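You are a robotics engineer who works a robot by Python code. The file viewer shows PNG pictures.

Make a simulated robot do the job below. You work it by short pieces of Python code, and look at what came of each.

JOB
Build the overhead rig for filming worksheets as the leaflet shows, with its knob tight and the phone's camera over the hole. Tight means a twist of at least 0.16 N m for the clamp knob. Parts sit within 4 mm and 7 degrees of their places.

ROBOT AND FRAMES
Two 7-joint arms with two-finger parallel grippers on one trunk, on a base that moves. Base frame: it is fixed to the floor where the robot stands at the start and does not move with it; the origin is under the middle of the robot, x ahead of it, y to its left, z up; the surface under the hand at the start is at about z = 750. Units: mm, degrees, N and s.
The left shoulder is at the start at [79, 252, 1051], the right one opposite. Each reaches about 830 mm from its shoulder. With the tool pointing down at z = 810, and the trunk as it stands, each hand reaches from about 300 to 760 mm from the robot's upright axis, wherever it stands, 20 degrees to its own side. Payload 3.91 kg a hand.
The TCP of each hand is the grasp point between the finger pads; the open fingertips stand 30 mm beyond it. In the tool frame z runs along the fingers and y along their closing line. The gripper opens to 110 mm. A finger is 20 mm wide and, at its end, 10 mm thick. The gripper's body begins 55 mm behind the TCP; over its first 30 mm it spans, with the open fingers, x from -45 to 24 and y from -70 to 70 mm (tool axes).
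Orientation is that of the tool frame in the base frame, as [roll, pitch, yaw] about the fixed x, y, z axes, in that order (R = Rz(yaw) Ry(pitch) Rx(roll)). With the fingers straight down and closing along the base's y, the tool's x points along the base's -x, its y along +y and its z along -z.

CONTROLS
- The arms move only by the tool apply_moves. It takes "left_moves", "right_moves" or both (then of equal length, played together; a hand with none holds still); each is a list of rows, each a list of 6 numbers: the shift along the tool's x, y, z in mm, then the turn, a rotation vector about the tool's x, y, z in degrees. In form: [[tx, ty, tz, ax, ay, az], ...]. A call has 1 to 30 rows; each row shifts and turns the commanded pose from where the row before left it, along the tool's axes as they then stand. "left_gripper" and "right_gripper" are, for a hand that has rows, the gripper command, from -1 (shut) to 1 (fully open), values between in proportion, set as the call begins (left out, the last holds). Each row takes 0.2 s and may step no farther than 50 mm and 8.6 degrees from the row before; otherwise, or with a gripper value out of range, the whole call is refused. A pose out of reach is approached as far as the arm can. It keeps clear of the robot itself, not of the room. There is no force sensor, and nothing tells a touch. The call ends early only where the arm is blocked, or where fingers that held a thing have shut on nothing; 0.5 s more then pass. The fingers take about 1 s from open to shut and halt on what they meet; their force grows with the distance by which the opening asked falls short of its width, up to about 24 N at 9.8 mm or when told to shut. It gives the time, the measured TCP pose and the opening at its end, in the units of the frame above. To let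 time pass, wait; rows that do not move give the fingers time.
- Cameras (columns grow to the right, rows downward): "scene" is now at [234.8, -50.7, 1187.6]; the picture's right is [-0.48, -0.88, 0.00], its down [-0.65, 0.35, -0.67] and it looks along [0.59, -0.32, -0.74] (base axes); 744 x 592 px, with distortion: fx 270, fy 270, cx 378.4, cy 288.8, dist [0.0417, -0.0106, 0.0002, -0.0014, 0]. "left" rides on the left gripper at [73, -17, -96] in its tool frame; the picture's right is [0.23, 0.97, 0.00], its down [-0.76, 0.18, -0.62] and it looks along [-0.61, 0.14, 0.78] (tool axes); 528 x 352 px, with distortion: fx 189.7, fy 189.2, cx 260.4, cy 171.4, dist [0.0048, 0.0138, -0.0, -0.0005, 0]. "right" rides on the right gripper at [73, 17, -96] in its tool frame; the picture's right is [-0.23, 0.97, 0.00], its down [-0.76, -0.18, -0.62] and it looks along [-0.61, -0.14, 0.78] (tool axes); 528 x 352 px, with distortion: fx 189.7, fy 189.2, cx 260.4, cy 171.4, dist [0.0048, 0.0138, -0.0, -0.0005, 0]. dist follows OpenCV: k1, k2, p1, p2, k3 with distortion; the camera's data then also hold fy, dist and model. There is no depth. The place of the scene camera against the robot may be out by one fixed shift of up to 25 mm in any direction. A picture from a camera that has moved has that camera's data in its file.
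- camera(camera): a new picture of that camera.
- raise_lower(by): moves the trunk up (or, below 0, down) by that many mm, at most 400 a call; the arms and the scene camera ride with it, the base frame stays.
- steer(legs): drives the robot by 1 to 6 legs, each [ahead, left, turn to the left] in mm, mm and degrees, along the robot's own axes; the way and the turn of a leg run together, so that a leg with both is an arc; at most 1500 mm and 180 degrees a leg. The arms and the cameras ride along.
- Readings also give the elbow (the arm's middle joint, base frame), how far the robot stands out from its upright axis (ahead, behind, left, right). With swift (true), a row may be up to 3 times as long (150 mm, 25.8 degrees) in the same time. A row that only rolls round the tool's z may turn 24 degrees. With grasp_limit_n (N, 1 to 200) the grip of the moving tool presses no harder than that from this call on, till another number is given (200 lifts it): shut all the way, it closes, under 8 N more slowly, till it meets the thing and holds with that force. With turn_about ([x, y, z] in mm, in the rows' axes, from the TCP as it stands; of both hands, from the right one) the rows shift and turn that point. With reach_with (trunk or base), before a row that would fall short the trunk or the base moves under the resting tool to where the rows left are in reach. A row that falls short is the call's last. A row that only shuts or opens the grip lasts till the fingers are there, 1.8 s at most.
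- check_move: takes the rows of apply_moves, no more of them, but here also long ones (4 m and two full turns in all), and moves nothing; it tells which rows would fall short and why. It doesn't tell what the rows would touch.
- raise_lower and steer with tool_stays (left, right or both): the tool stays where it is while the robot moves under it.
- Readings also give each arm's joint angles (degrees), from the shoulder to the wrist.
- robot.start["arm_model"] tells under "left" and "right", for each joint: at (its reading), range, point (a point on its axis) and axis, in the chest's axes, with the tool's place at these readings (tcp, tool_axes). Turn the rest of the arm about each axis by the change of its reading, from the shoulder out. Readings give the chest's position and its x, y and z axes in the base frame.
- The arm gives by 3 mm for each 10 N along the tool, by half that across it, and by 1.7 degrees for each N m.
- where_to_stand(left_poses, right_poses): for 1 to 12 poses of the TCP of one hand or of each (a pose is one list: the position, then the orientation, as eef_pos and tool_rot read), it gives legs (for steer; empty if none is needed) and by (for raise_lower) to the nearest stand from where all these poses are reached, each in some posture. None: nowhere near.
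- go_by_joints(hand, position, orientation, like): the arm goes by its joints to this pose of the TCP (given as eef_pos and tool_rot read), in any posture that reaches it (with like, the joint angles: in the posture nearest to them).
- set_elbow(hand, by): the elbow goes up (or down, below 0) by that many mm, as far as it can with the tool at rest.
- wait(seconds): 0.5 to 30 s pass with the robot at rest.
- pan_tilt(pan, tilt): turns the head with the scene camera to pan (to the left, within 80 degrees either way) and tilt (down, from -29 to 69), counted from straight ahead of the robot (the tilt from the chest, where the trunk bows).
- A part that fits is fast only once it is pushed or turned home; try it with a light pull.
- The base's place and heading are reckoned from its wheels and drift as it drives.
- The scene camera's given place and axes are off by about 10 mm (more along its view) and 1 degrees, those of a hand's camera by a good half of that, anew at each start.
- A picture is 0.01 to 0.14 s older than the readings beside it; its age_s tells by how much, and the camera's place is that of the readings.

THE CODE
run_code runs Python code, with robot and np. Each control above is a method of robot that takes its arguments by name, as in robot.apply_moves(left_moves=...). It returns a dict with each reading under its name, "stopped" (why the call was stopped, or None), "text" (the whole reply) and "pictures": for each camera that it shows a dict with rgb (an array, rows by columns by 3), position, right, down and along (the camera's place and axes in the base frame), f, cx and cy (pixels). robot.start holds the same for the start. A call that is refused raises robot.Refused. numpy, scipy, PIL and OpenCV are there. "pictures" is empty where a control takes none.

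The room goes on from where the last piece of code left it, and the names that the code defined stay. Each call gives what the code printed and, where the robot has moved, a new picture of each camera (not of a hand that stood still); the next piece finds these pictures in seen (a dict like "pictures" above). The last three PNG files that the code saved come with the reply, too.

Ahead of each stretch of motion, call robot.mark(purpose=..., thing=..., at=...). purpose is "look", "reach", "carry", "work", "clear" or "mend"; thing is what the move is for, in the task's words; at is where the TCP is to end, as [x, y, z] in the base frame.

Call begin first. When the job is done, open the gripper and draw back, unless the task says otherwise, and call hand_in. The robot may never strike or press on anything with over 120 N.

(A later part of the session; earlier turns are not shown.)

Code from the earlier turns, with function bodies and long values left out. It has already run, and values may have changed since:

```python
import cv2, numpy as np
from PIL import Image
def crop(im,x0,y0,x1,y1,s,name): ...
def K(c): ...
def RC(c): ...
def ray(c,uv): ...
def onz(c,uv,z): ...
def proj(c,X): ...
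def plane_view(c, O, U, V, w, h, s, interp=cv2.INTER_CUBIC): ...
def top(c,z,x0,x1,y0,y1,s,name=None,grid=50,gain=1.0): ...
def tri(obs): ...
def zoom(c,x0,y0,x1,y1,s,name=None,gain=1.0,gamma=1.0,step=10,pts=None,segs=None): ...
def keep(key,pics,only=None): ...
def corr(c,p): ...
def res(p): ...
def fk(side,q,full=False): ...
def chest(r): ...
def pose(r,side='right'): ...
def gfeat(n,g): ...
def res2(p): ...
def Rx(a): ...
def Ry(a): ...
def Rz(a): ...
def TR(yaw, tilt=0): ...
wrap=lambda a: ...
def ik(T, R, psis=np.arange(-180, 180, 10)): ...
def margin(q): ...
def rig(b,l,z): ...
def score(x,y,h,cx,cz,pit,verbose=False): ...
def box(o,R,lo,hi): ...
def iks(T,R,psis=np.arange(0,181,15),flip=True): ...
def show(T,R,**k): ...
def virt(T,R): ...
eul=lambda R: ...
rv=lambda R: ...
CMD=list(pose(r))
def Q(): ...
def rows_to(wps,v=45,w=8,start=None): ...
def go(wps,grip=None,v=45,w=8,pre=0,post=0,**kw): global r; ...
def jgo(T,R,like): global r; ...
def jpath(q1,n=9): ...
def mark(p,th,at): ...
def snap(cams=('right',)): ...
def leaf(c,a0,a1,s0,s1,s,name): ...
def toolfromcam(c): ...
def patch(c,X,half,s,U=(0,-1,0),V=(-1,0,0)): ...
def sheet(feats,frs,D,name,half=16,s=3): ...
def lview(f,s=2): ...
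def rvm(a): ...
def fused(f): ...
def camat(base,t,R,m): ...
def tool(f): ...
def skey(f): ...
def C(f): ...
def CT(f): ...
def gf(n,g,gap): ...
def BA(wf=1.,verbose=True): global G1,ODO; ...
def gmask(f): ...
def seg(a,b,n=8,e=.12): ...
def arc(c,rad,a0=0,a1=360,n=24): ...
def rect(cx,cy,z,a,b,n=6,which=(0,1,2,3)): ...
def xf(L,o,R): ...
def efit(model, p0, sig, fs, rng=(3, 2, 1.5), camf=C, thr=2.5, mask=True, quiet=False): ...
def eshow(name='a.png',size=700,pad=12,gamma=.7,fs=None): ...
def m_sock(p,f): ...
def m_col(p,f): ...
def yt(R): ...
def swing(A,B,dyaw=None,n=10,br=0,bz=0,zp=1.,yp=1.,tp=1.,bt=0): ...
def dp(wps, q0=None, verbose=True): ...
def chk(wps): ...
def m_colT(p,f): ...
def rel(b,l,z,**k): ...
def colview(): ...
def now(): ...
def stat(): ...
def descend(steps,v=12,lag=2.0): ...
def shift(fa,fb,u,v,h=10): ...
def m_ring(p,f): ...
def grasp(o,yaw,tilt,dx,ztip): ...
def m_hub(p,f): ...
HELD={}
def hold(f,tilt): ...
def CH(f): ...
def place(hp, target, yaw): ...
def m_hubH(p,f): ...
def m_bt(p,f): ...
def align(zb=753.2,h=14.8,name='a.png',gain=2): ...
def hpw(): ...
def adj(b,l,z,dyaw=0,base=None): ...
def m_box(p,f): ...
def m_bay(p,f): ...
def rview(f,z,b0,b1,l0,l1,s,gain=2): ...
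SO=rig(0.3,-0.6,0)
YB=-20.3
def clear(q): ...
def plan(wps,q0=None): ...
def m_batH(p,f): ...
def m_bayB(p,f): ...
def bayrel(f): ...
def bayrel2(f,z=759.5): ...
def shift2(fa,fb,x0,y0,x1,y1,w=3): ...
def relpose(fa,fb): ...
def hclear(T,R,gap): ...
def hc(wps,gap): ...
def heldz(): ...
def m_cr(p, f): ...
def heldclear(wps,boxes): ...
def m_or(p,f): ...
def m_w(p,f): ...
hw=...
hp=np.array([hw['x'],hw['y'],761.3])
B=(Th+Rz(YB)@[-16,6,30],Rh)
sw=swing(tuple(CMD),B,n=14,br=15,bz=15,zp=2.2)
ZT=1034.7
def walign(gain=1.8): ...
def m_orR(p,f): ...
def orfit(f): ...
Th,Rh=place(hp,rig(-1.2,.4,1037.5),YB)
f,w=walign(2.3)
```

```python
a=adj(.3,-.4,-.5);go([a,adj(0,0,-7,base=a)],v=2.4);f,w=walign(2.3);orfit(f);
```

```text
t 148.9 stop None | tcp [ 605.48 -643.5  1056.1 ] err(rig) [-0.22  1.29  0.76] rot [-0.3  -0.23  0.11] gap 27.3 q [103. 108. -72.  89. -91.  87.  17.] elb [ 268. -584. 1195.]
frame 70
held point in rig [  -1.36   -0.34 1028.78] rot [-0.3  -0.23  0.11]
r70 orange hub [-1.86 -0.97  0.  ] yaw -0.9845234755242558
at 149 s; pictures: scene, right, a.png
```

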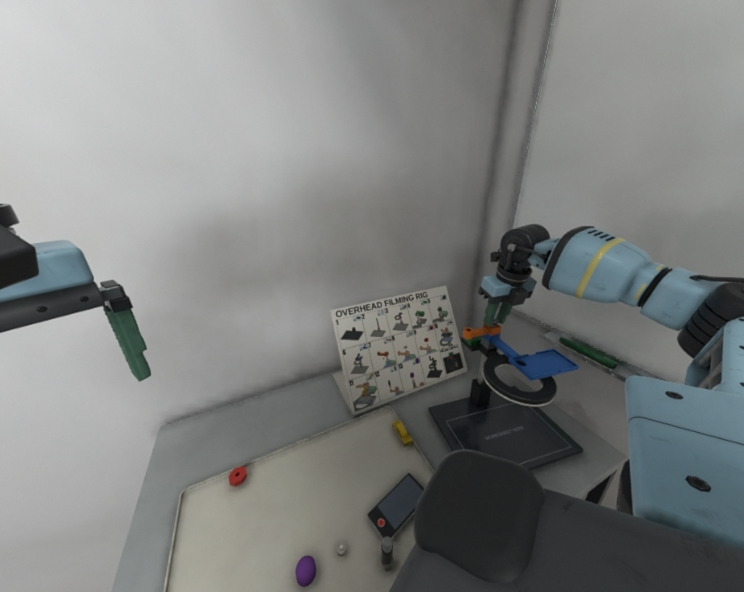

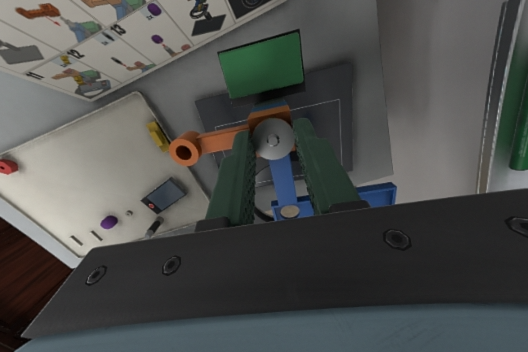

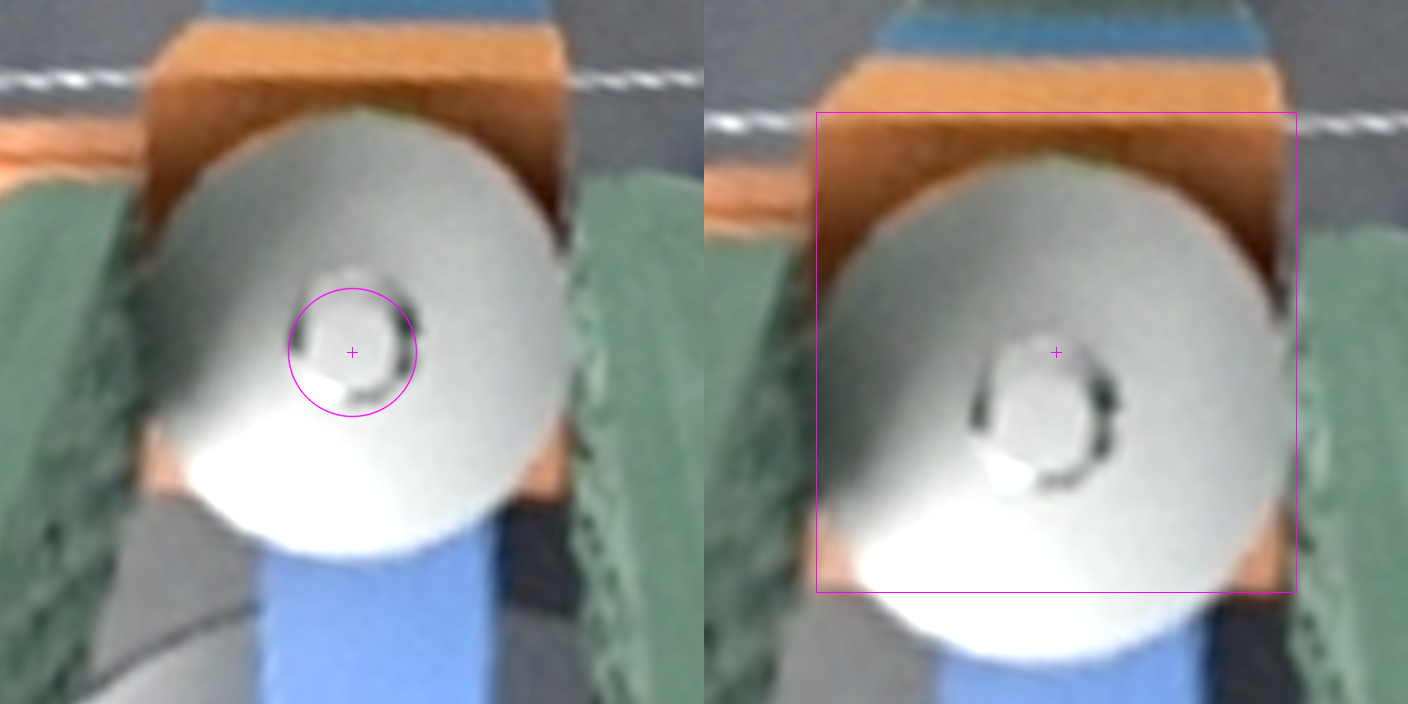

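```python
go([adj(0,.2,-4.3)],v=2.5);up=adj(0,0,50);mark('clear','washer',up[0]);go([],grip=46,pre=1,grasp_limit_n=200);go([adj(0,0,15)+(15,),up],v=35);k=snap(('right','scene'));f=f'r{k}'
zoom(C(f),235,90,315,160,9,'b.png',gamma=.8,segs=[(a,b) for a,b in zip(arc(rig(-1.2,0,1022.7),14),np.roll(arc(rig(-1.2,0,1022.7),14),1,0))])
Image.fromarray(np.hstack([top(C(g),771,780,850,-80,-10,5.3,None,grid=10,gain=1.4) for g in['r5','r8','r6','l2']])).save('a.png')
```

```text
t 149.5 stop None | tcp [ 604.48 -644.   1053.02] err(rig) [-0.98  0.28  1.99] rot [-0.16 -0.4   0.13] gap 27.3 q [103. 108. -72.  90. -91.  86.  17.] elb [ 267. -581. 1195.]
t 150.1 stop None | tcp [ 603.62 -644.68 1052.23] err(rig) [-1.55 -0.65  1.19] rot [-0.07  0.1   0.11] gap 46.7 q [103. 108. -72.  89. -90.  87.  17.] elb [ 266. -582. 1193.]
t 151.0 stop None | tcp [ 603.22 -644.77 1101.85] err(rig) [-1.9  -0.87  0.81] rot [-0.01  0.15  0.18] gap 46.7 q [105. 106. -65.  86. -92.  96.  16.] elb [ 278. -582. 1193.]
frame 71
at 151 s; pictures: scene, right, b.png, a.png
```

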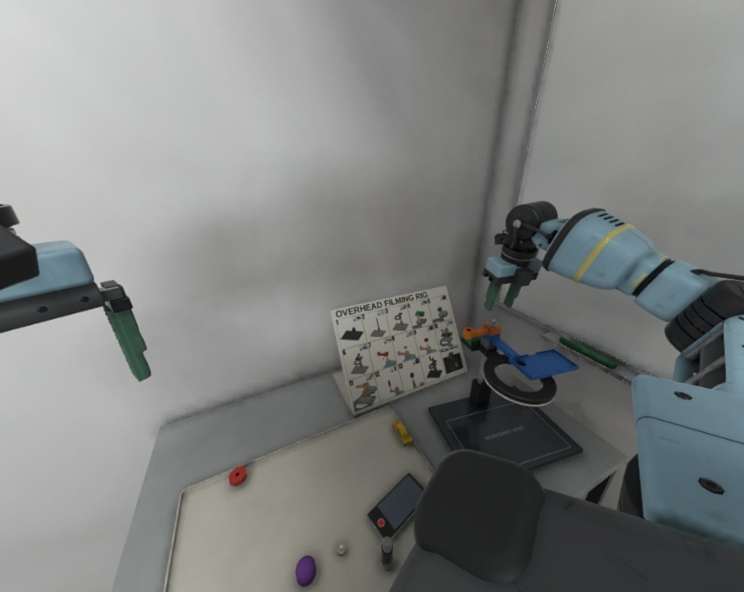

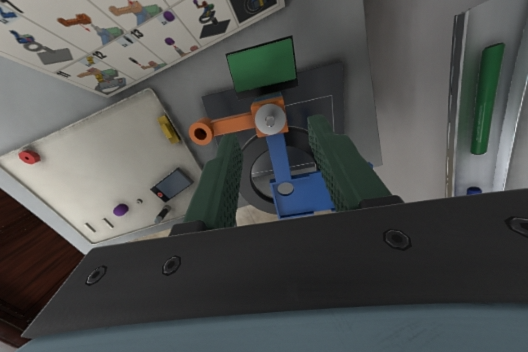

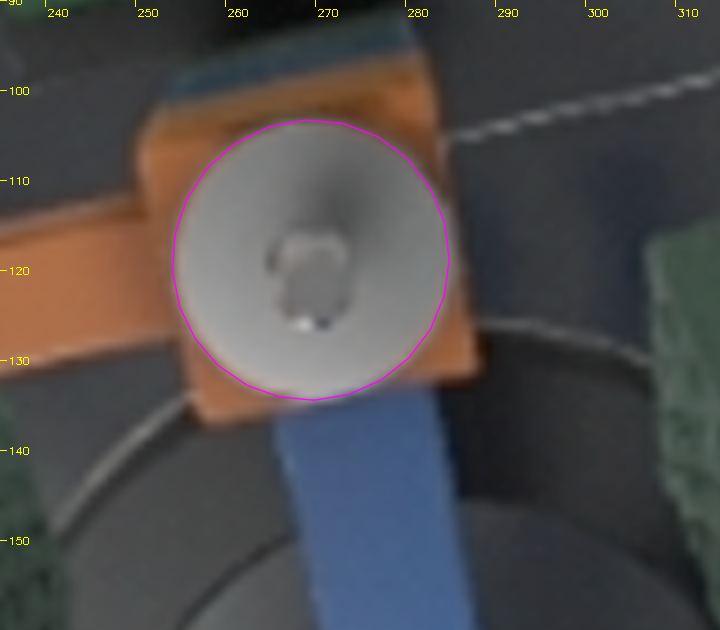

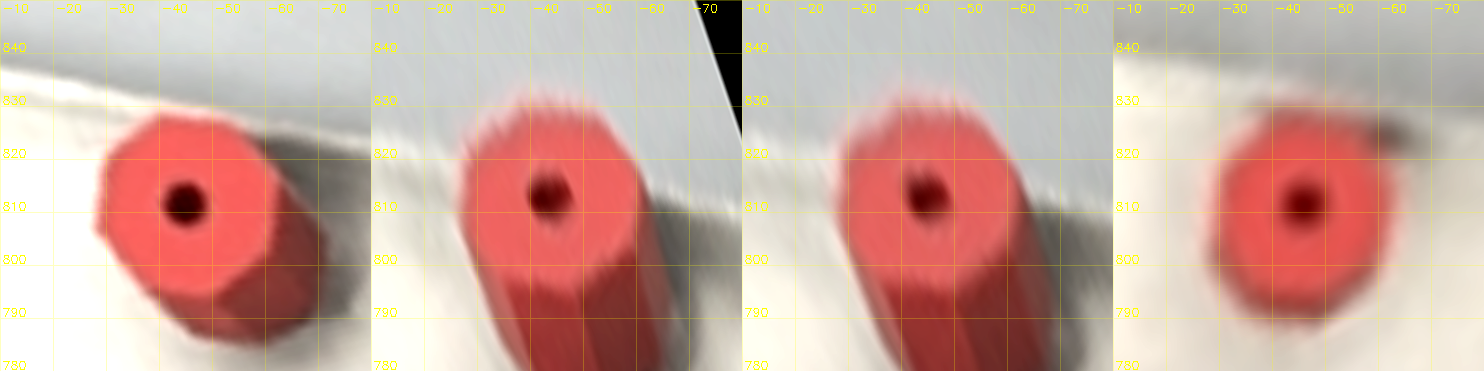

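```python
def octa(a,z,n=5,which=range(8)):
    h=a/2*np.tan(np.pi/8);return [seg((a/2,-h,z),(a/2,h,z),n,.22)@Rz(45*i).T for i in which]
def m_kn(p,f): return xf(octa(p['a'],p['z'])+[arc((0,0,p['z']),p['rh'],n=14)],[p['x'],p['y'],0],Rz(p['yaw']))
pk=efit(m_kn,dict(x=811,y=-45.3,z=771.7,yaw=-7,a=33,rh=4.1),dict(x=1,y=1,z=1,yaw=3,a=1,rh=.5),['r5','r6','r8','r16'],rng=(1.5,1.2,1))
Tg,Rg=grasp([pk['x'],pk['y']],pk['yaw']+180,0,0,757);Tp=Tg+[0,0,35]
A=(CMD[0]+Rz(YB)@[0,30,3],CMD[1]);sw=[A]+swing(A,(Tp+[0,0,20],Rg),dyaw=190,n=25,br=-20,zp=1.8)+[(Tp,Rg,20)]
Th,Rh=grasp(SO,150,0,0,1050);plan(swing((Tp,Rg),(Th,Rh),n=16,zp=2,bz=20),dp(sw,None,False)[-1][0])
if plan(sw+[(Tg,Rg)]) and hc(sw+[(Tg,Rg)],48)>18:
    mark('reach','clamp knob',Tg);go(sw,grip=48,v=49,post=1);k=snap(('right','scene'));f=f'r{k}'
    p2=efit(m_kn,pk,dict(x=1,y=1,yaw=3,a=1,rh=.5),[f],rng=(2.5,1.5,1));eshow(size=700,pad=30)
    p3=efit(m_kn,pk,dict(x=1,y=1,z=1,yaw=3,a=1,rh=.5),[f,'r5','r6','r8'],rng=(2,1.5,1))
```

```text
x=811.04(0.18) y=-45.61(0.10) z=771.62(0.11) yaw=-7.10(1.22) a=33.31(0.13) rh=3.73(0.08) | med px 0.13 {'r5': 53, 'r6': 51, 'r8': 45, 'r16': 46}
margin [40, 38, 37, 36, 35, 31, 28, 25, 22, 19, 16, 13, 10, 8, 8, 12] 
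psi [100, 100, 100, 100, 100, 95, 90, 85, 80, 75, 70, 65, 60, 55, 55, 60] maxstep 22 
clear [246, 222, 207, 198, 194, 181, 170, 162, 157, 154, 155, 149, 145, 142, 148, 162] 
end q [  90.   99.  -55.   76.  -90.  103. -158.]
margin [21, 21, 20, 20, 19, 15, 10, 10, 9, 12, 15, 17, 20, 23, 26, 29, 32, 34, 35, 37, 37, 37, 38, 39, 39, 40, 39, 36] 
psi [60, 60, 60, 60, 60, 55, 50, 50, 50, 55, 60, 65, 70, 75, 80, 85, 90, 95, 100, 100, 100, 100, 100, 100, 100, 100, 100, 100] maxstep 14 
clear [188, 182, 175, 168, 160, 136, 109, 98, 90, 97, 105, 114, 124, 134, 142, 151, 161, 173, 186, 188, 192, 200, 213, 229, 249, 267, 267, 272] 
end q [  98.   13. -100.   38.  -89.   70. -132.]
28 every row is in reach
hand clear [37, 38, 51, 49, 55, 69, 89, 112, 134, 147, 139, 131, 123, 115, 106, 103, 109, 122, 133, 144, 153, 166, 180, 193, 213, 237, 233, 228]
t 156.8 stop None | tcp [811.66 -43.92 822.71] err(rig) [-0.    1.8   0.71] rot [-0.38 -0.15  0.08] gap 46.7 q [  95.   15.  -81.   44. -106.   80. -130.] elb [ 571. -225. 1074.]
frame 72
x=811.71(0.05) y=-45.50(0.04) yaw=-7.00(0.73) a=33.16(0.07) rh=4.16(0.06) | med px 0.06 {'r72': 54}
x=811.69(0.06) y=-45.47(0.04) z=771.45(0.06) yaw=-7.13(0.68) a=33.20(0.07) rh=4.06(0.06) | med px 0.13 {'r72': 54, 'r5': 53, 'r6': 52, 'r8': 38}
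at 157 s; pictures: scene, right, a.png
```

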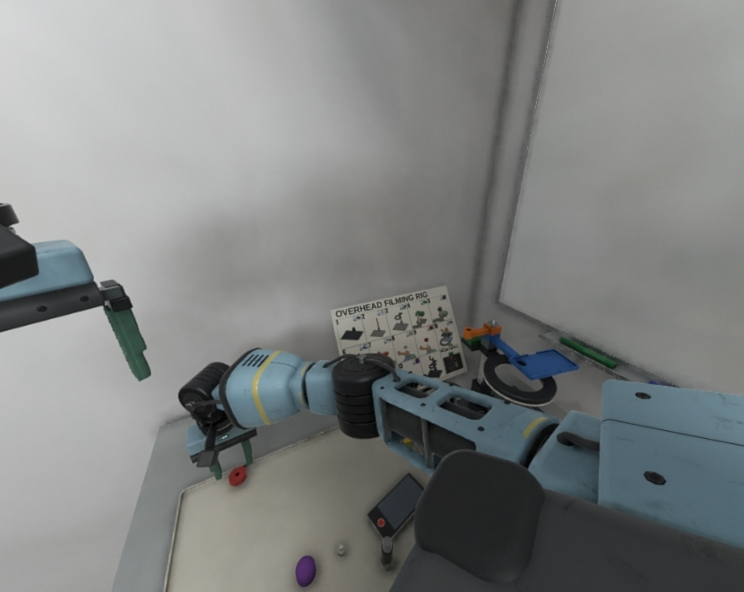

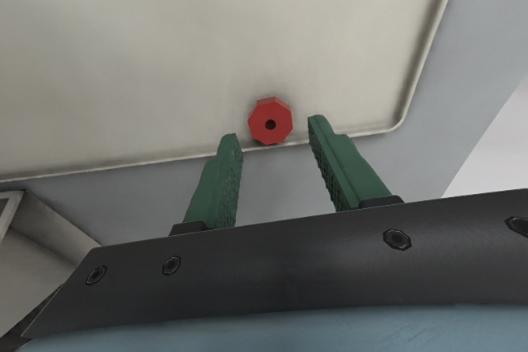

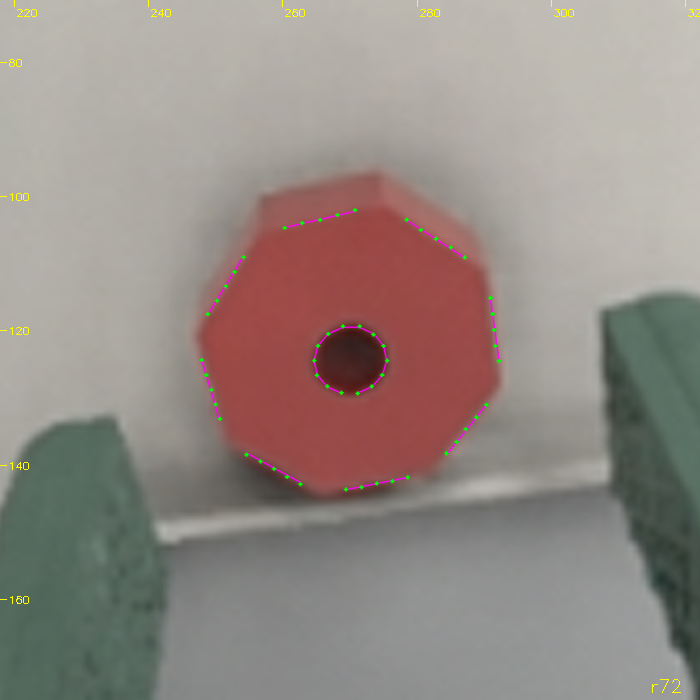

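```python
pk=p3;Tg,Rg=grasp([pk['x']-.4,pk['y']-1.0],173,0,0,756.8)
go([(Tg+[0,0,12],Rg,25),(Tg,Rg,6)],post=1);k=snap();hold(f'r{k}',0)
hk=efit(m_kn,{**pk,'x':0,'y':0,'yaw':0},dict(x=2,y=2,yaw=2),[f'r{k}'],camf=CH,rng=(3,2,1))
if abs(hk['x'])>.8: go([(CMD[0]+Rz(173)@[hk['x'],hk['y'],0],Rg)])
go([],grip=0,pre=1);kg=snap();hold(f'r{kg}',0)
mark('carry','clamp knob',rig(0,0,1070));go([(CMD[0]+[0,0,10],Rg,10),(CMD[0]+[-10,-5,55],Rg,25)]);k=snap()
hk=efit(lambda p,f:xf(octa(p['a'],p['z'],6,(0,1,3,4,5,7))+octa(p['a'],753.2,6,(0,1,7))+[arc((0,0,p['z']),p['rh'],n=14)],[p['x'],p['y'],0],Rz(p['yaw'])),{**pk,'x':0,'y':0,'yaw':0},dict(x=2,y=2,yaw=2,a=.5,rh=.5),[f'r{k}'],camf=CH,rng=(2,1.5,1));eshow(size=600,pad=20)
```

```text
t 157.8 stop None | tcp [809.26 -46.16 788.56] err(rig) [-2.01 -0.41  1.76] rot [-0.34 -0.15 -0.01] gap 46.7 q [  92.   13.  -82.   39. -106.   77. -132.] elb [ 565. -218. 1058.]
frame 73
tip z 758.5592742346404 tilt -0.06726315073062802
x=-1.95(0.05) y=-0.95(0.05) yaw=-0.27(0.74) | med px 0.13 {'r73': 54}
t 158.4 stop None | tcp [812.93 -45.58 787.9 ] err(rig) [-0.45  0.03  1.1 ] rot [-0.33 -0.13 -0.06] gap 46.7 q [  92.   12.  -81.   36. -106.   76. -134.] elb [ 565. -210. 1062.]
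t 159.4 stop None | tcp [813.06 -46.05 787.9 ] err(rig) [-0.17 -0.36  1.1 ] rot [-0.37 -0.18 -0.08] gap 32.8 q [  92.   12.  -82.   36. -106.   76. -134.] elb [ 565. -210. 1062.]
frame 74
tip z 757.9046956779497 tilt -0.09489852398260722
t 160.5 stop None | tcp [802.7  -51.63 843.92] err(rig) [-0.31 -1.03  2.12] rot [-0.11 -0.   -0.17] gap 32.8 q [  96.   20.  -81.   52. -105.   83. -126.] elb [ 576. -252. 1081.]
frame 75
x=0.50(0.04) y=0.19(0.04) yaw=-0.31(0.71) a=33.29(0.07) rh=4.26(0.05) | med px 0.04 {'r75': 47}
at 160 s; pictures: scene, right, a.png
```

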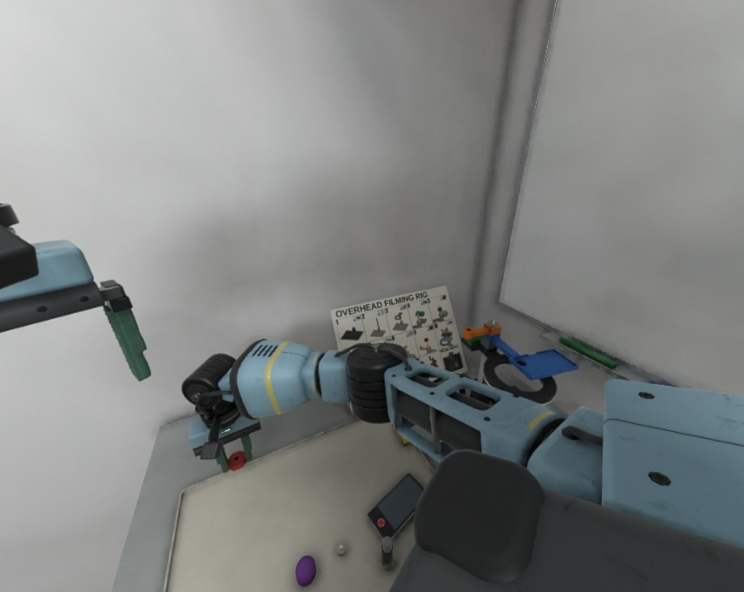

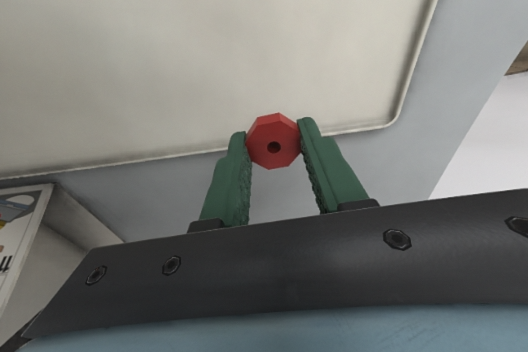

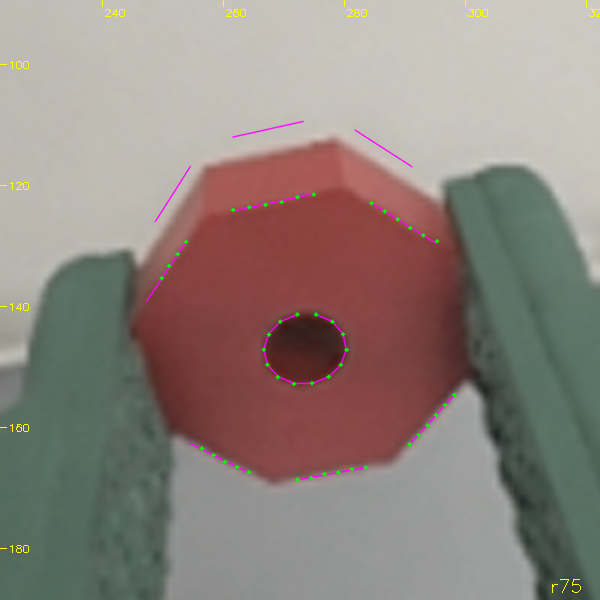

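```python
mk=lambda p,f:xf(octa(p['a'],p['z'],6,(0,1,3,4,5,7))+octa(p['a'],p['zb'],6,(0,1,7))+[arc((0,0,p['z']),p['rh'],n=14)],[p['x'],p['y'],0],Rz(p['yaw']))
efit(mk,{**pk,'yaw':173,'zb':759.5},dict(x=2,y=2,yaw=2,zb=3),['r72','r73'],rng=(2,1.5,1))
hk=efit(mk,{**hk,'zb':759.5},dict(x=2,y=2,yaw=2,zb=3),['r75'],camf=CH,rng=(2,1.5,1))
X=[pk['x'],pk['y'],758];out=[]
for g,h in[('r7',26),('r6',24),('r16',16),('r28',20),('s72',14)]:
    u,v=proj(C(g),X)[0];out.append(zoom(C(g),u-h,v-h,u+h+1,v+h+1,150/h,gamma=.7,step=0)[:300,:300])
Image.fromarray(np.hstack(out)).save('a.png')
k=snap(('scene','left'));out=[]
for g,h in[(f's{k}',22),(f'l{k}',18)]:
    u,v=proj(C(g),X)[0];out.append(zoom(C(g),u-h,v-h-6,u+h+1,v+h+1,250/h,gamma=.7,step=0)[:500,:500])
Image.fromarray(np.hstack(out)).save('b.png')
leaf(C('r3'),255,410,100,190,9,'c.png')
```

```text
x=811.60(0.05) y=-45.56(0.04) yaw=172.62(0.67) zb=758.98(0.22) | med px 0.20 {'r72': 68, 'r73': 68}
x=0.51(0.04) y=0.18(0.04) yaw=-0.58(0.53) zb=759.40(0.16) | med px 0.01 {'r75': 65}
frame 76
at 160 s; pictures: a.png, b.png, c.png
```

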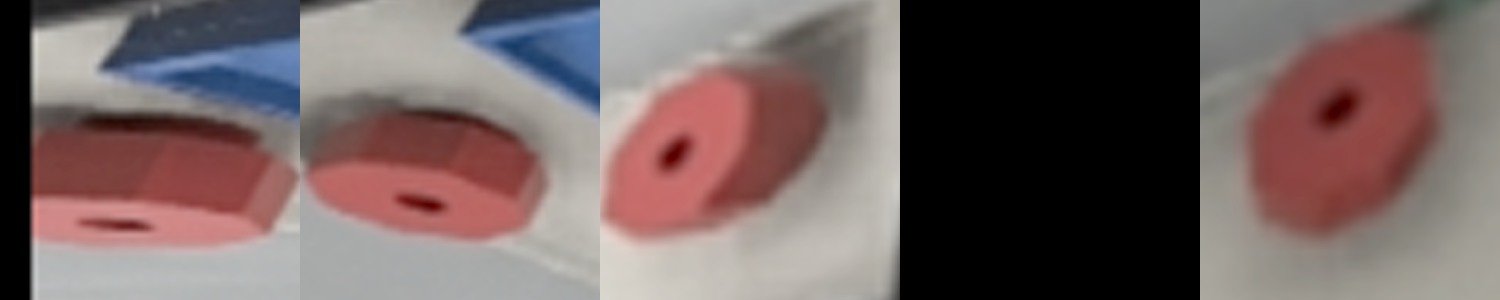

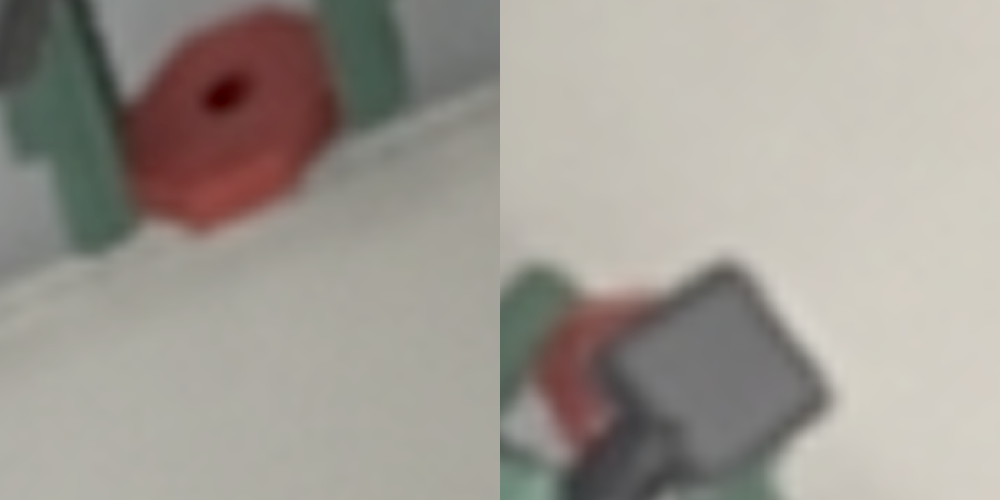

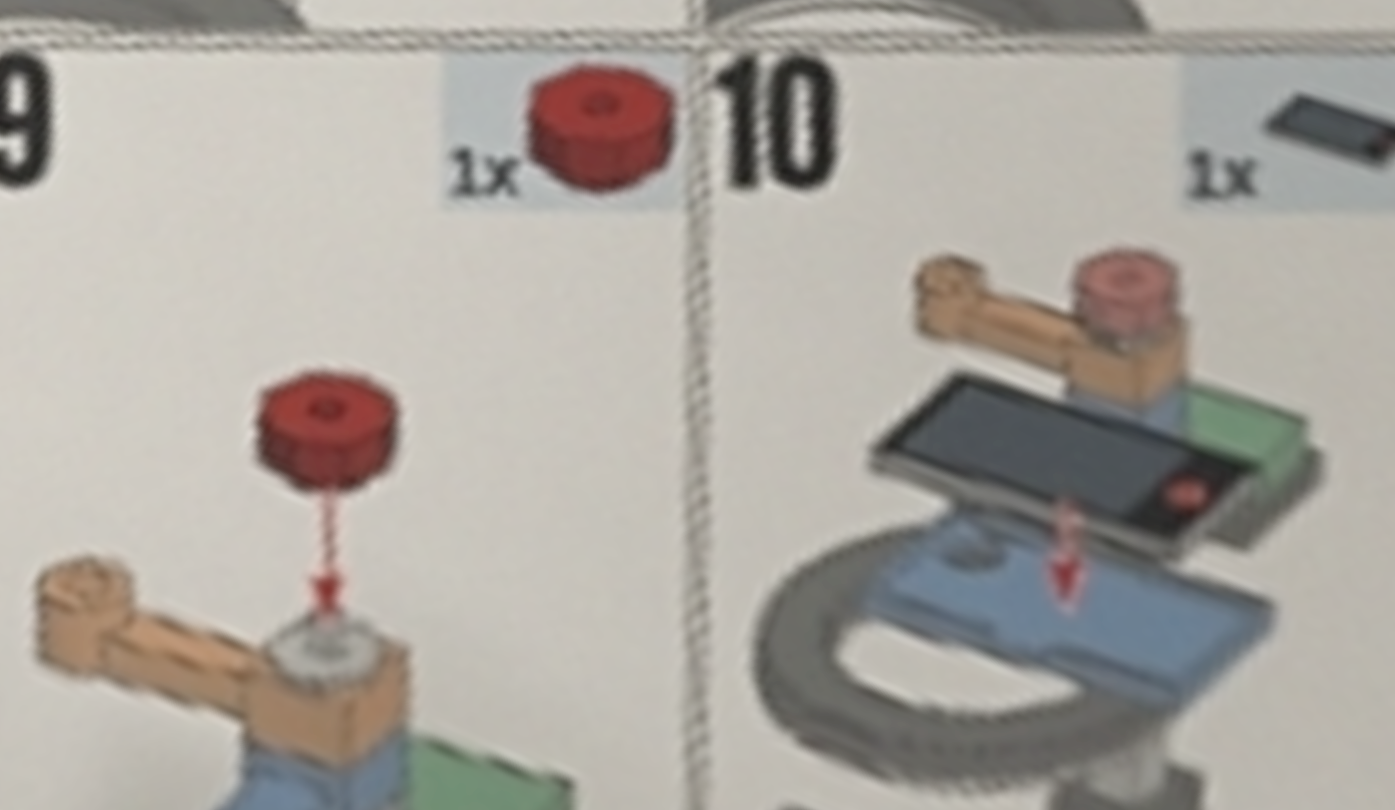

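```python
torig=lambda X:Rz(YB).T@(np.array(X)-SO)
o=rig(-1.2,0,0);pw2=efit(m_w,dict(x=o[0],y=o[1],z=1022.7,ro=13.95),dict(x=1,y=1,ro=.2),['r71'],rng=(1,1));print('washer',torig([pw2['x'],pw2['y'],0]),'stud',torig(onz(C('r71'),[(269.8,122.0)],ZT)[0]));orfit('r71')
hp=np.array([hk['x'],hk['y'],753.3]);YK=150
Th,Rh=place(hp,rig(-1.3,0,1039),YK)
sw=swing(tuple(CMD),(Th+[0,0,22],Rh),n=16,zp=2,bz=20)+[(Th+[0,0,6],Rh,16),(Th,Rh,3)]
def m_front(p,f):
    z=p['z'];return xf([seg((-13,15,z),(13,15,z),10),seg((-15,14,z),(-15,3,z),5),seg((15,14,z),(15,8,z),3),arc((69.7,0,z),6.15,n=16),arc((69.7,0,z),11.4,-160,20,12),arc((p['wx'],p['wy'],z+3),13.95,10,170,20)],[p['x'],p['y'],0],Rz(p['yaw']))
def kalign(show=True):
    k=snap(('right','scene'));f=f'r{k}';t,R=fused(f);w=t+R@HELD['R'].T@(hp-HELD['T']);print('knob bottom in rig',torig(w),'tool axis',Rz(YB).T@R[:,2]*57.3)
    Image.fromarray(np.hstack([rview(f,1022.7,-25,25,-25,25,14,1.5),rview(f,1019.7,-25,25,-25,25,14,1.5)])).save('a.png')
    o=rig(-1.3,0,0);p=efit(m_front,dict(x=o[0],y=o[1],z=1019.7,yaw=YB+89.5,wx=0,wy=0),dict(x=2,y=2,yaw=2,wx=.5,wy=.5),[f],rng=(1.5,1.2,1));print('hub',torig([p['x'],p['y'],0]));eshow('b.png',size=800);return f
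if plan(sw+[(Th-[0,0,20],Rh)]) and hc(sw,33)>10:
    go(sw,v=49,post=2);f=kalign()
```

```text
x=611.20(0.07) y=-645.58(0.07) ro=13.97(0.05) | med px 0.02 {'r71': 30}
washer [-1.24 -0.31  0.  ] stud [  -0.87   -0.48 1034.7 ]
r71 orange hub [-2.86 -0.61  0.  ] yaw -1.5550371548337978
margin [31, 29, 28, 26, 25, 24, 24, 23, 20, 17, 15, 12, 9, 7, 4, 5, 9, 9, 14] 
psi [85, 85, 85, 85, 85, 85, 85, 85, 80, 75, 70, 65, 60, 55, 50, 50, 55, 55, 60] maxstep 26 
clear [220, 199, 183, 174, 170, 169, 169, 172, 168, 166, 164, 158, 154, 151, 146, 153, 154, 149, 138] 
end q [ 107.   99.  -73.   77.  -92.  101. -157.]
20 every row is in reach
hand clear [198, 165, 138, 115, 98, 99, 106, 116, 129, 135, 101, 73, 55, 52, 32, 33, 21, 18]
t 165.7 stop None | tcp [ 611.32 -646.8  1076.31] err(rig) [ 0.11 -1.52  2.7 ] rot [ 0.02  0.   -0.18] gap 32.8 q [ 109.   98.  -70.   76.  -94.  106. -158.] elb [ 323. -576. 1185.]
frame 77
knob bottom in rig [  -1.19   -1.51 1041.7 ] tool axis [  0.09   0.01 -57.3 ]
x=611.27(0.23) y=-645.96(0.09) yaw=69.93(0.20) wx=-0.12(0.11) wy=-0.72(0.26) | med px 0.12 {'r77': 56}
hub [-1.04 -0.64  0.  ]
at 166 s; pictures: scene, right, a.png, b.png
```

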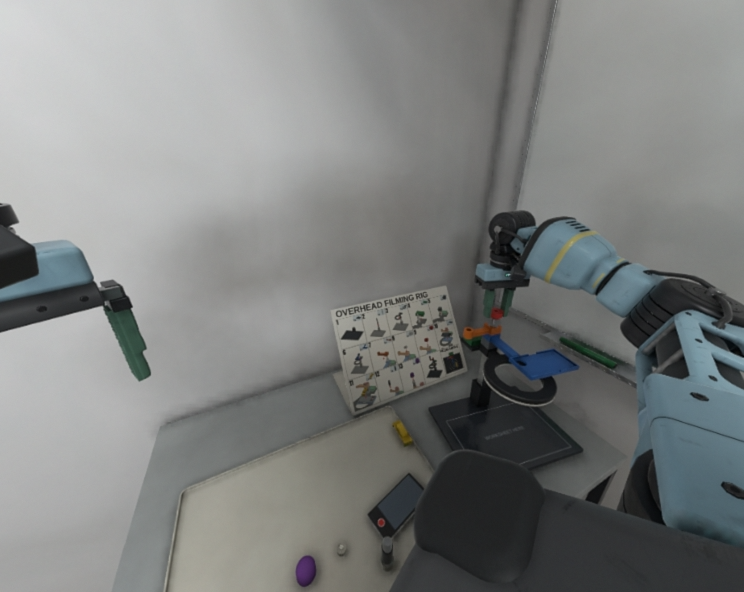

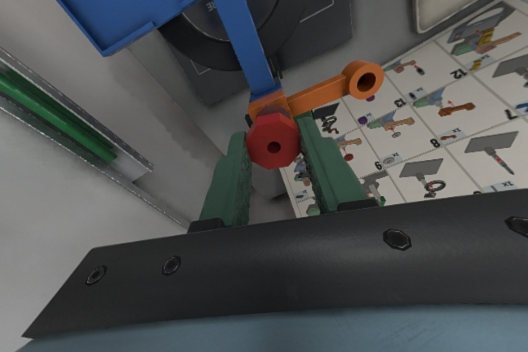

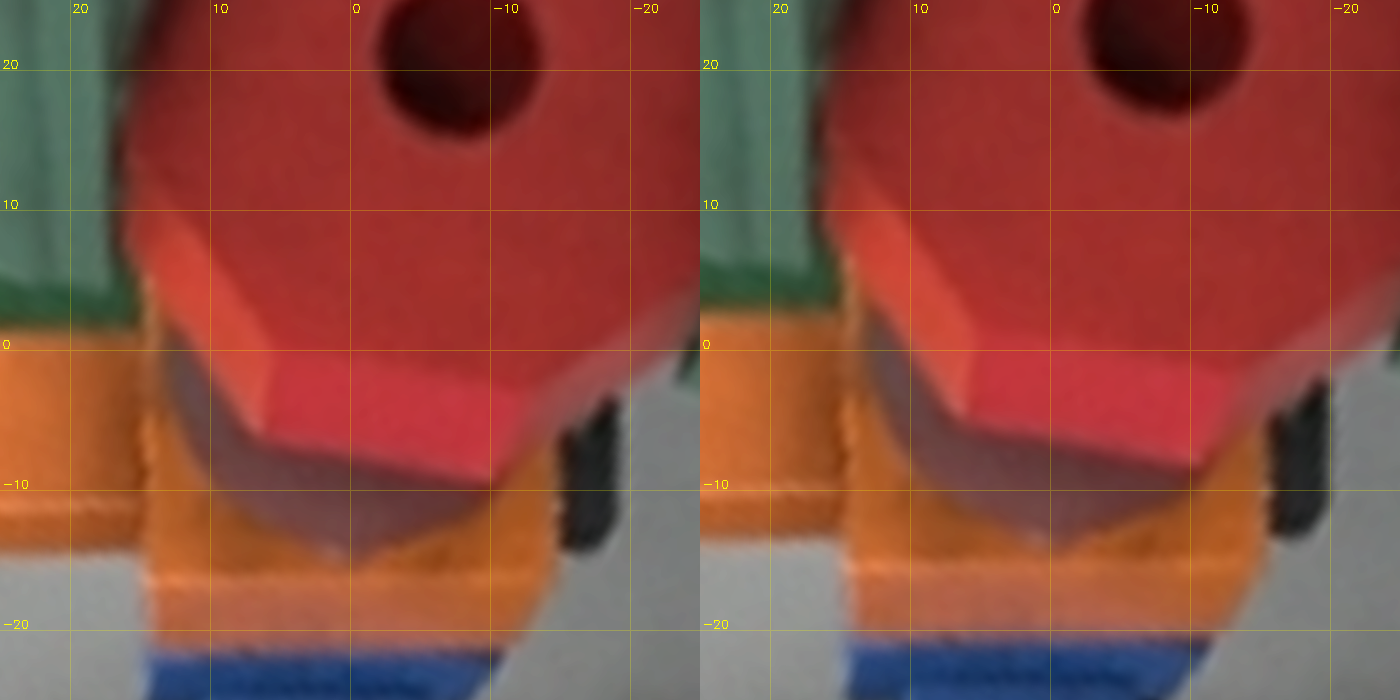

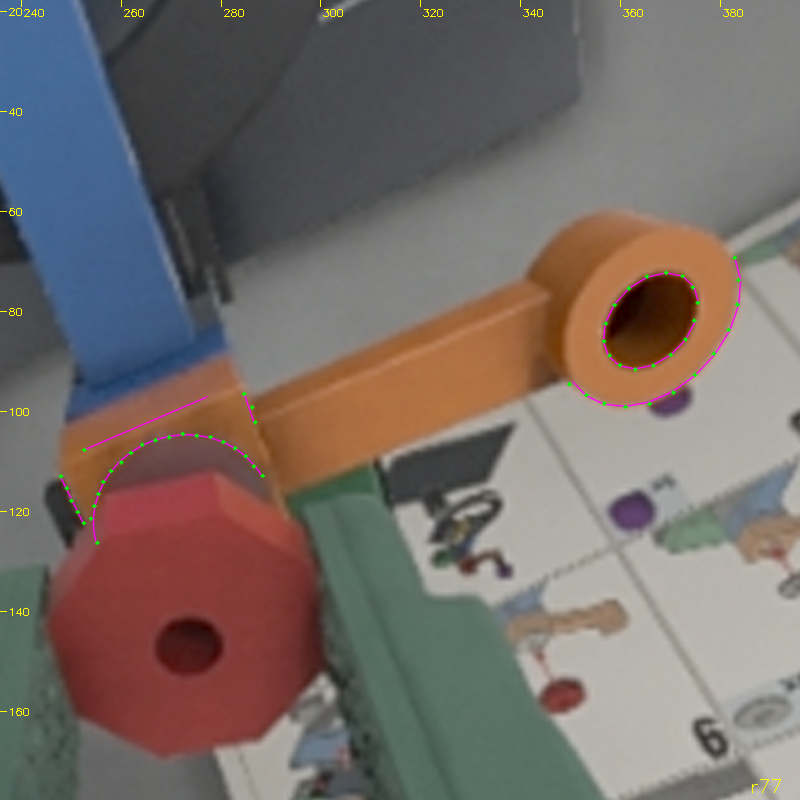

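```python
def wtri(f):
    o=rig(-1,-.5,0);p=efit(lambda p,g:[arc((p['x'],p['y'],p['z']),13.95,n=30) if g=='r71' else arc((p['x'],p['y'],p['z']),13.95,100,230,20)],dict(x=o[0],y=o[1],z=1023.5),dict(x=1,y=1,z=1.5),['r71',f],rng=(1,1),quiet=True);print('washer',torig([p['x'],p['y'],p['z']]))
wtri('r77')
mark('work','clamp knob',Th-[0,0,16])
go([adj(.4,.1,-4)],v=2.1,post=1);f=kalign();wtri(f)
```

```text
washer [  -0.87   -0.47 1024.39]
t 166.4 stop None | tcp [ 611.37 -646.89 1072.49] err(rig) [-0.22 -1.69  2.89] rot [ 0.02 -0.01 -0.15] gap 32.8 q [ 109.   98.  -70.   76.  -93.  105. -158.] elb [ 320. -577. 1185.]
frame 78
knob bottom in rig [  -1.11   -1.57 1037.89] tool axis [  0.1    0.01 -57.3 ]
x=610.95(0.16) y=-646.57(0.07) yaw=69.95(0.15) wx=1.96(0.18) wy=-0.25(0.23) | med px 0.13 {'r78': 56}
hub [-1.13 -1.32  0.  ]
washer [  -0.89   -0.47 1024.29]
at 166 s; pictures: scene, right, a.png, b.png
```

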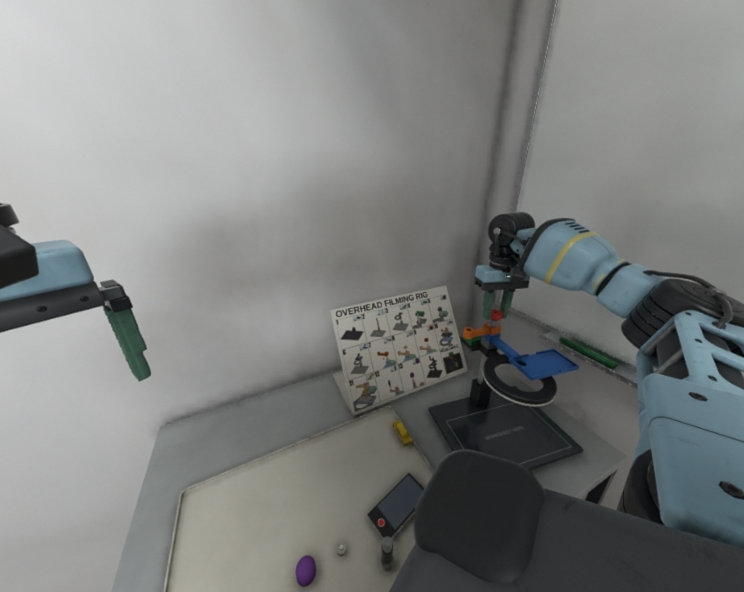

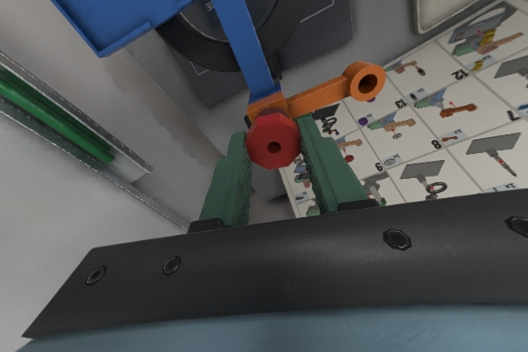

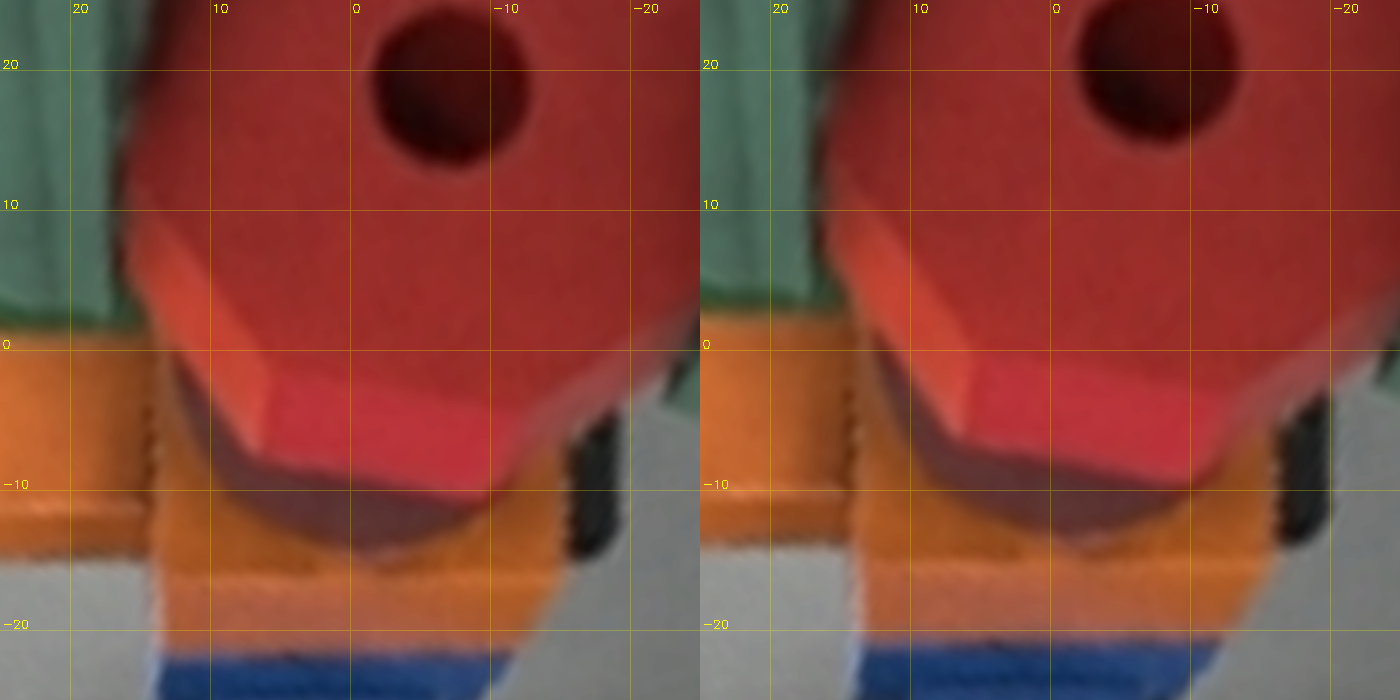

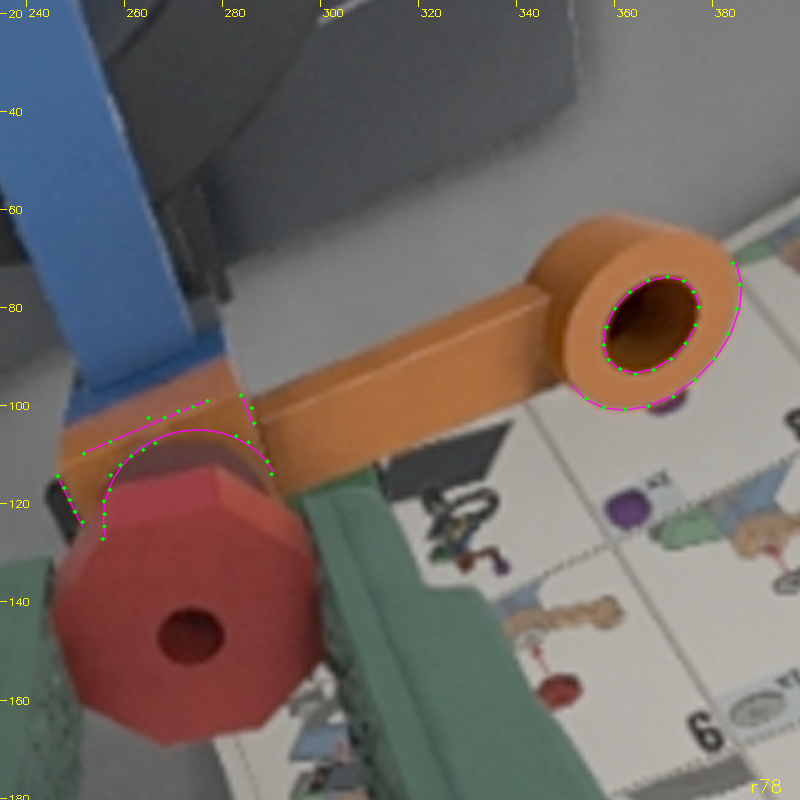

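```python
a=adj(.45,.25,-1);go([a,adj(0,0,-6,base=a)],v=2,post=1);f=kalign()
def kheld(f):
    p=efit(mk,hk,dict(x=2,y=2,yaw=2,zb=3),[f],camf=CH,rng=(2,1.5,1));return p
kheld(f);
```

```text
t 167.6 stop None | tcp [ 614.13 -646.15 1063.11] err(rig) [ 1.66 -0.28  0.51] rot [-0.   -0.03 -0.14] gap 32.8 q [ 113.   98.  -75.   76.  -94.  104. -157.] elb [ 320. -577. 1182.]
frame 79
knob bottom in rig [   1.23    0.07 1028.51] tool axis [  0.12  -0.02 -57.3 ]
x=610.85(0.29) y=-645.15(0.12) yaw=68.64(0.25) wx=-0.03(0.13) wy=-1.94(0.32) | med px 0.16 {'r79': 60}
hub [-1.71 -0.03  0.  ]
x=0.48(0.04) y=0.20(0.04) yaw=-0.48(0.67) zb=759.04(0.19) | med px 0.10 {'r79': 64}
at 168 s; pictures: scene, right, a.png, b.png
```

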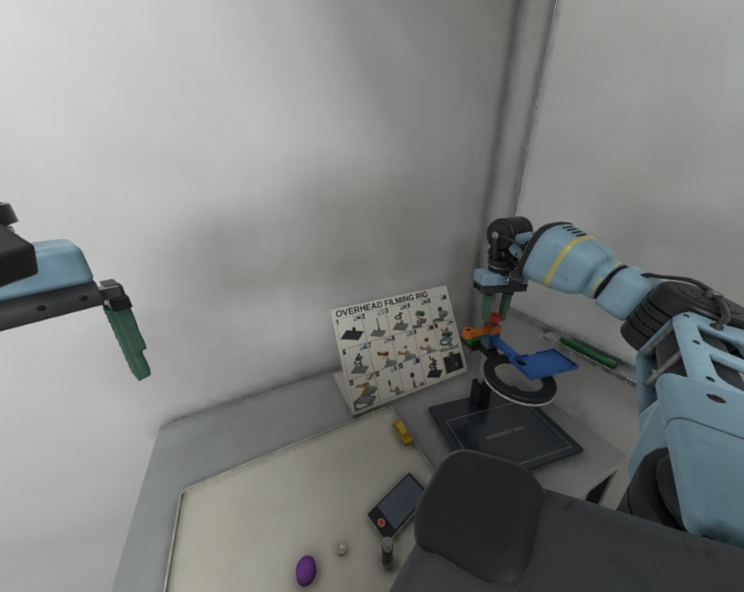

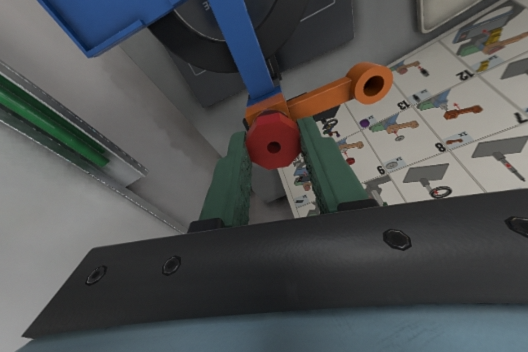

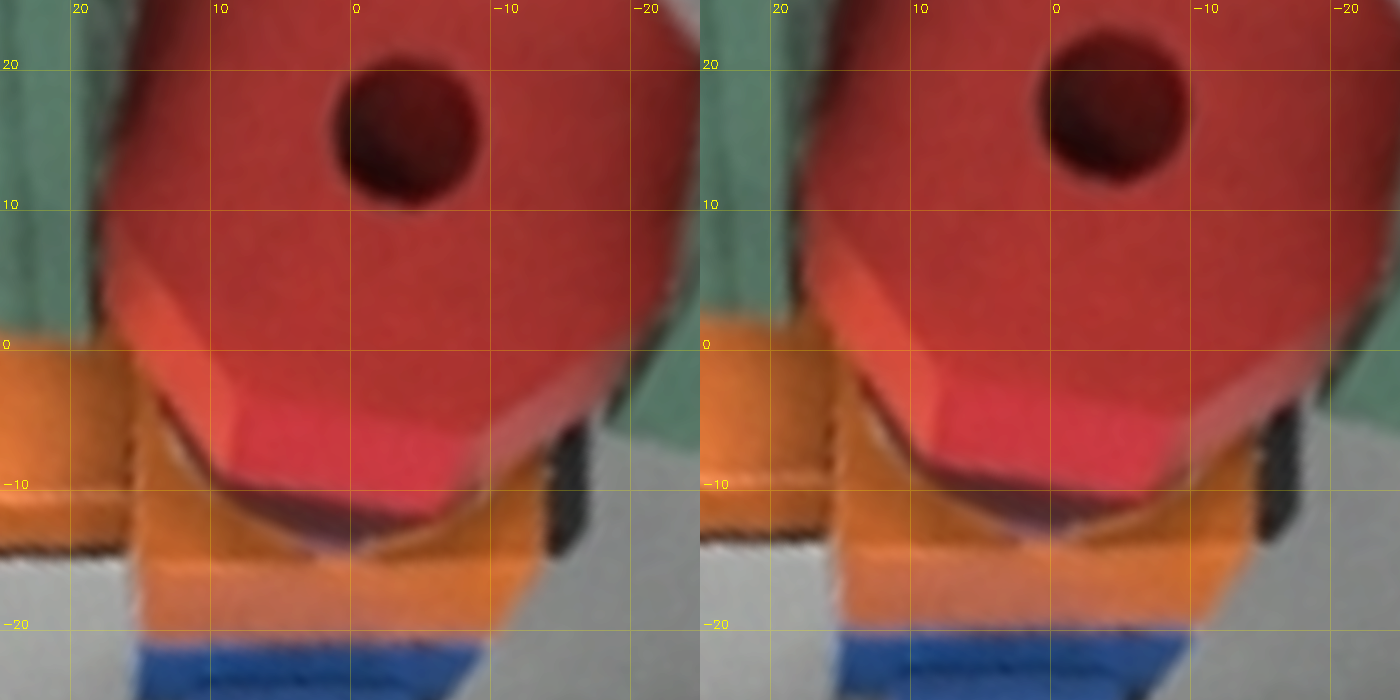

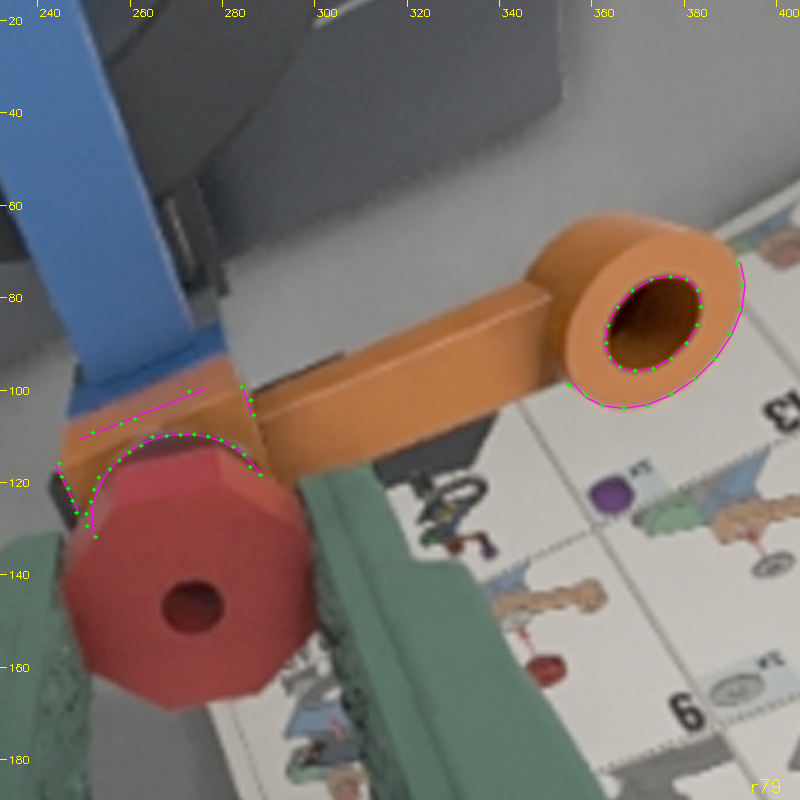

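```python
go([adj(-1.0,-.2,-3.5)],v=2,post=1);z=heldz()
if now()[0][2]-CMD[0][2]<2: go([adj(0,0,-2.5)],v=2,post=1);z=heldz()
f=kalign();kheld(f);
```

```text
t 168.3 stop None | tcp [ 612.54 -646.21 1061.71] err(rig) [ 1.2  -0.69  2.6 ] rot [-0.07 -0.31 -0.16] gap 32.3 q [ 112.   98.  -75.   77.  -93.  103. -157.] elb [ 319. -577. 1179.]
held [  -0.06   -0.58 1027.1 ]
frame 80
knob bottom in rig [  -0.06   -0.58 1027.1 ] tool axis [  0.41  -0.09 -57.3 ]
x=608.02(0.78) y=-644.48(0.30) yaw=67.11(0.67) wx=0.27(0.18) wy=-3.84(0.83) | med px 0.14 {'r80': 49}
hub [-4.61 -0.38  0.  ]
x=0.49(0.04) y=0.20(0.05) yaw=0.04(0.75) zb=759.06(0.20) | med px 0.12 {'r80': 65}
at 168 s; pictures: scene, a.png, b.png
```

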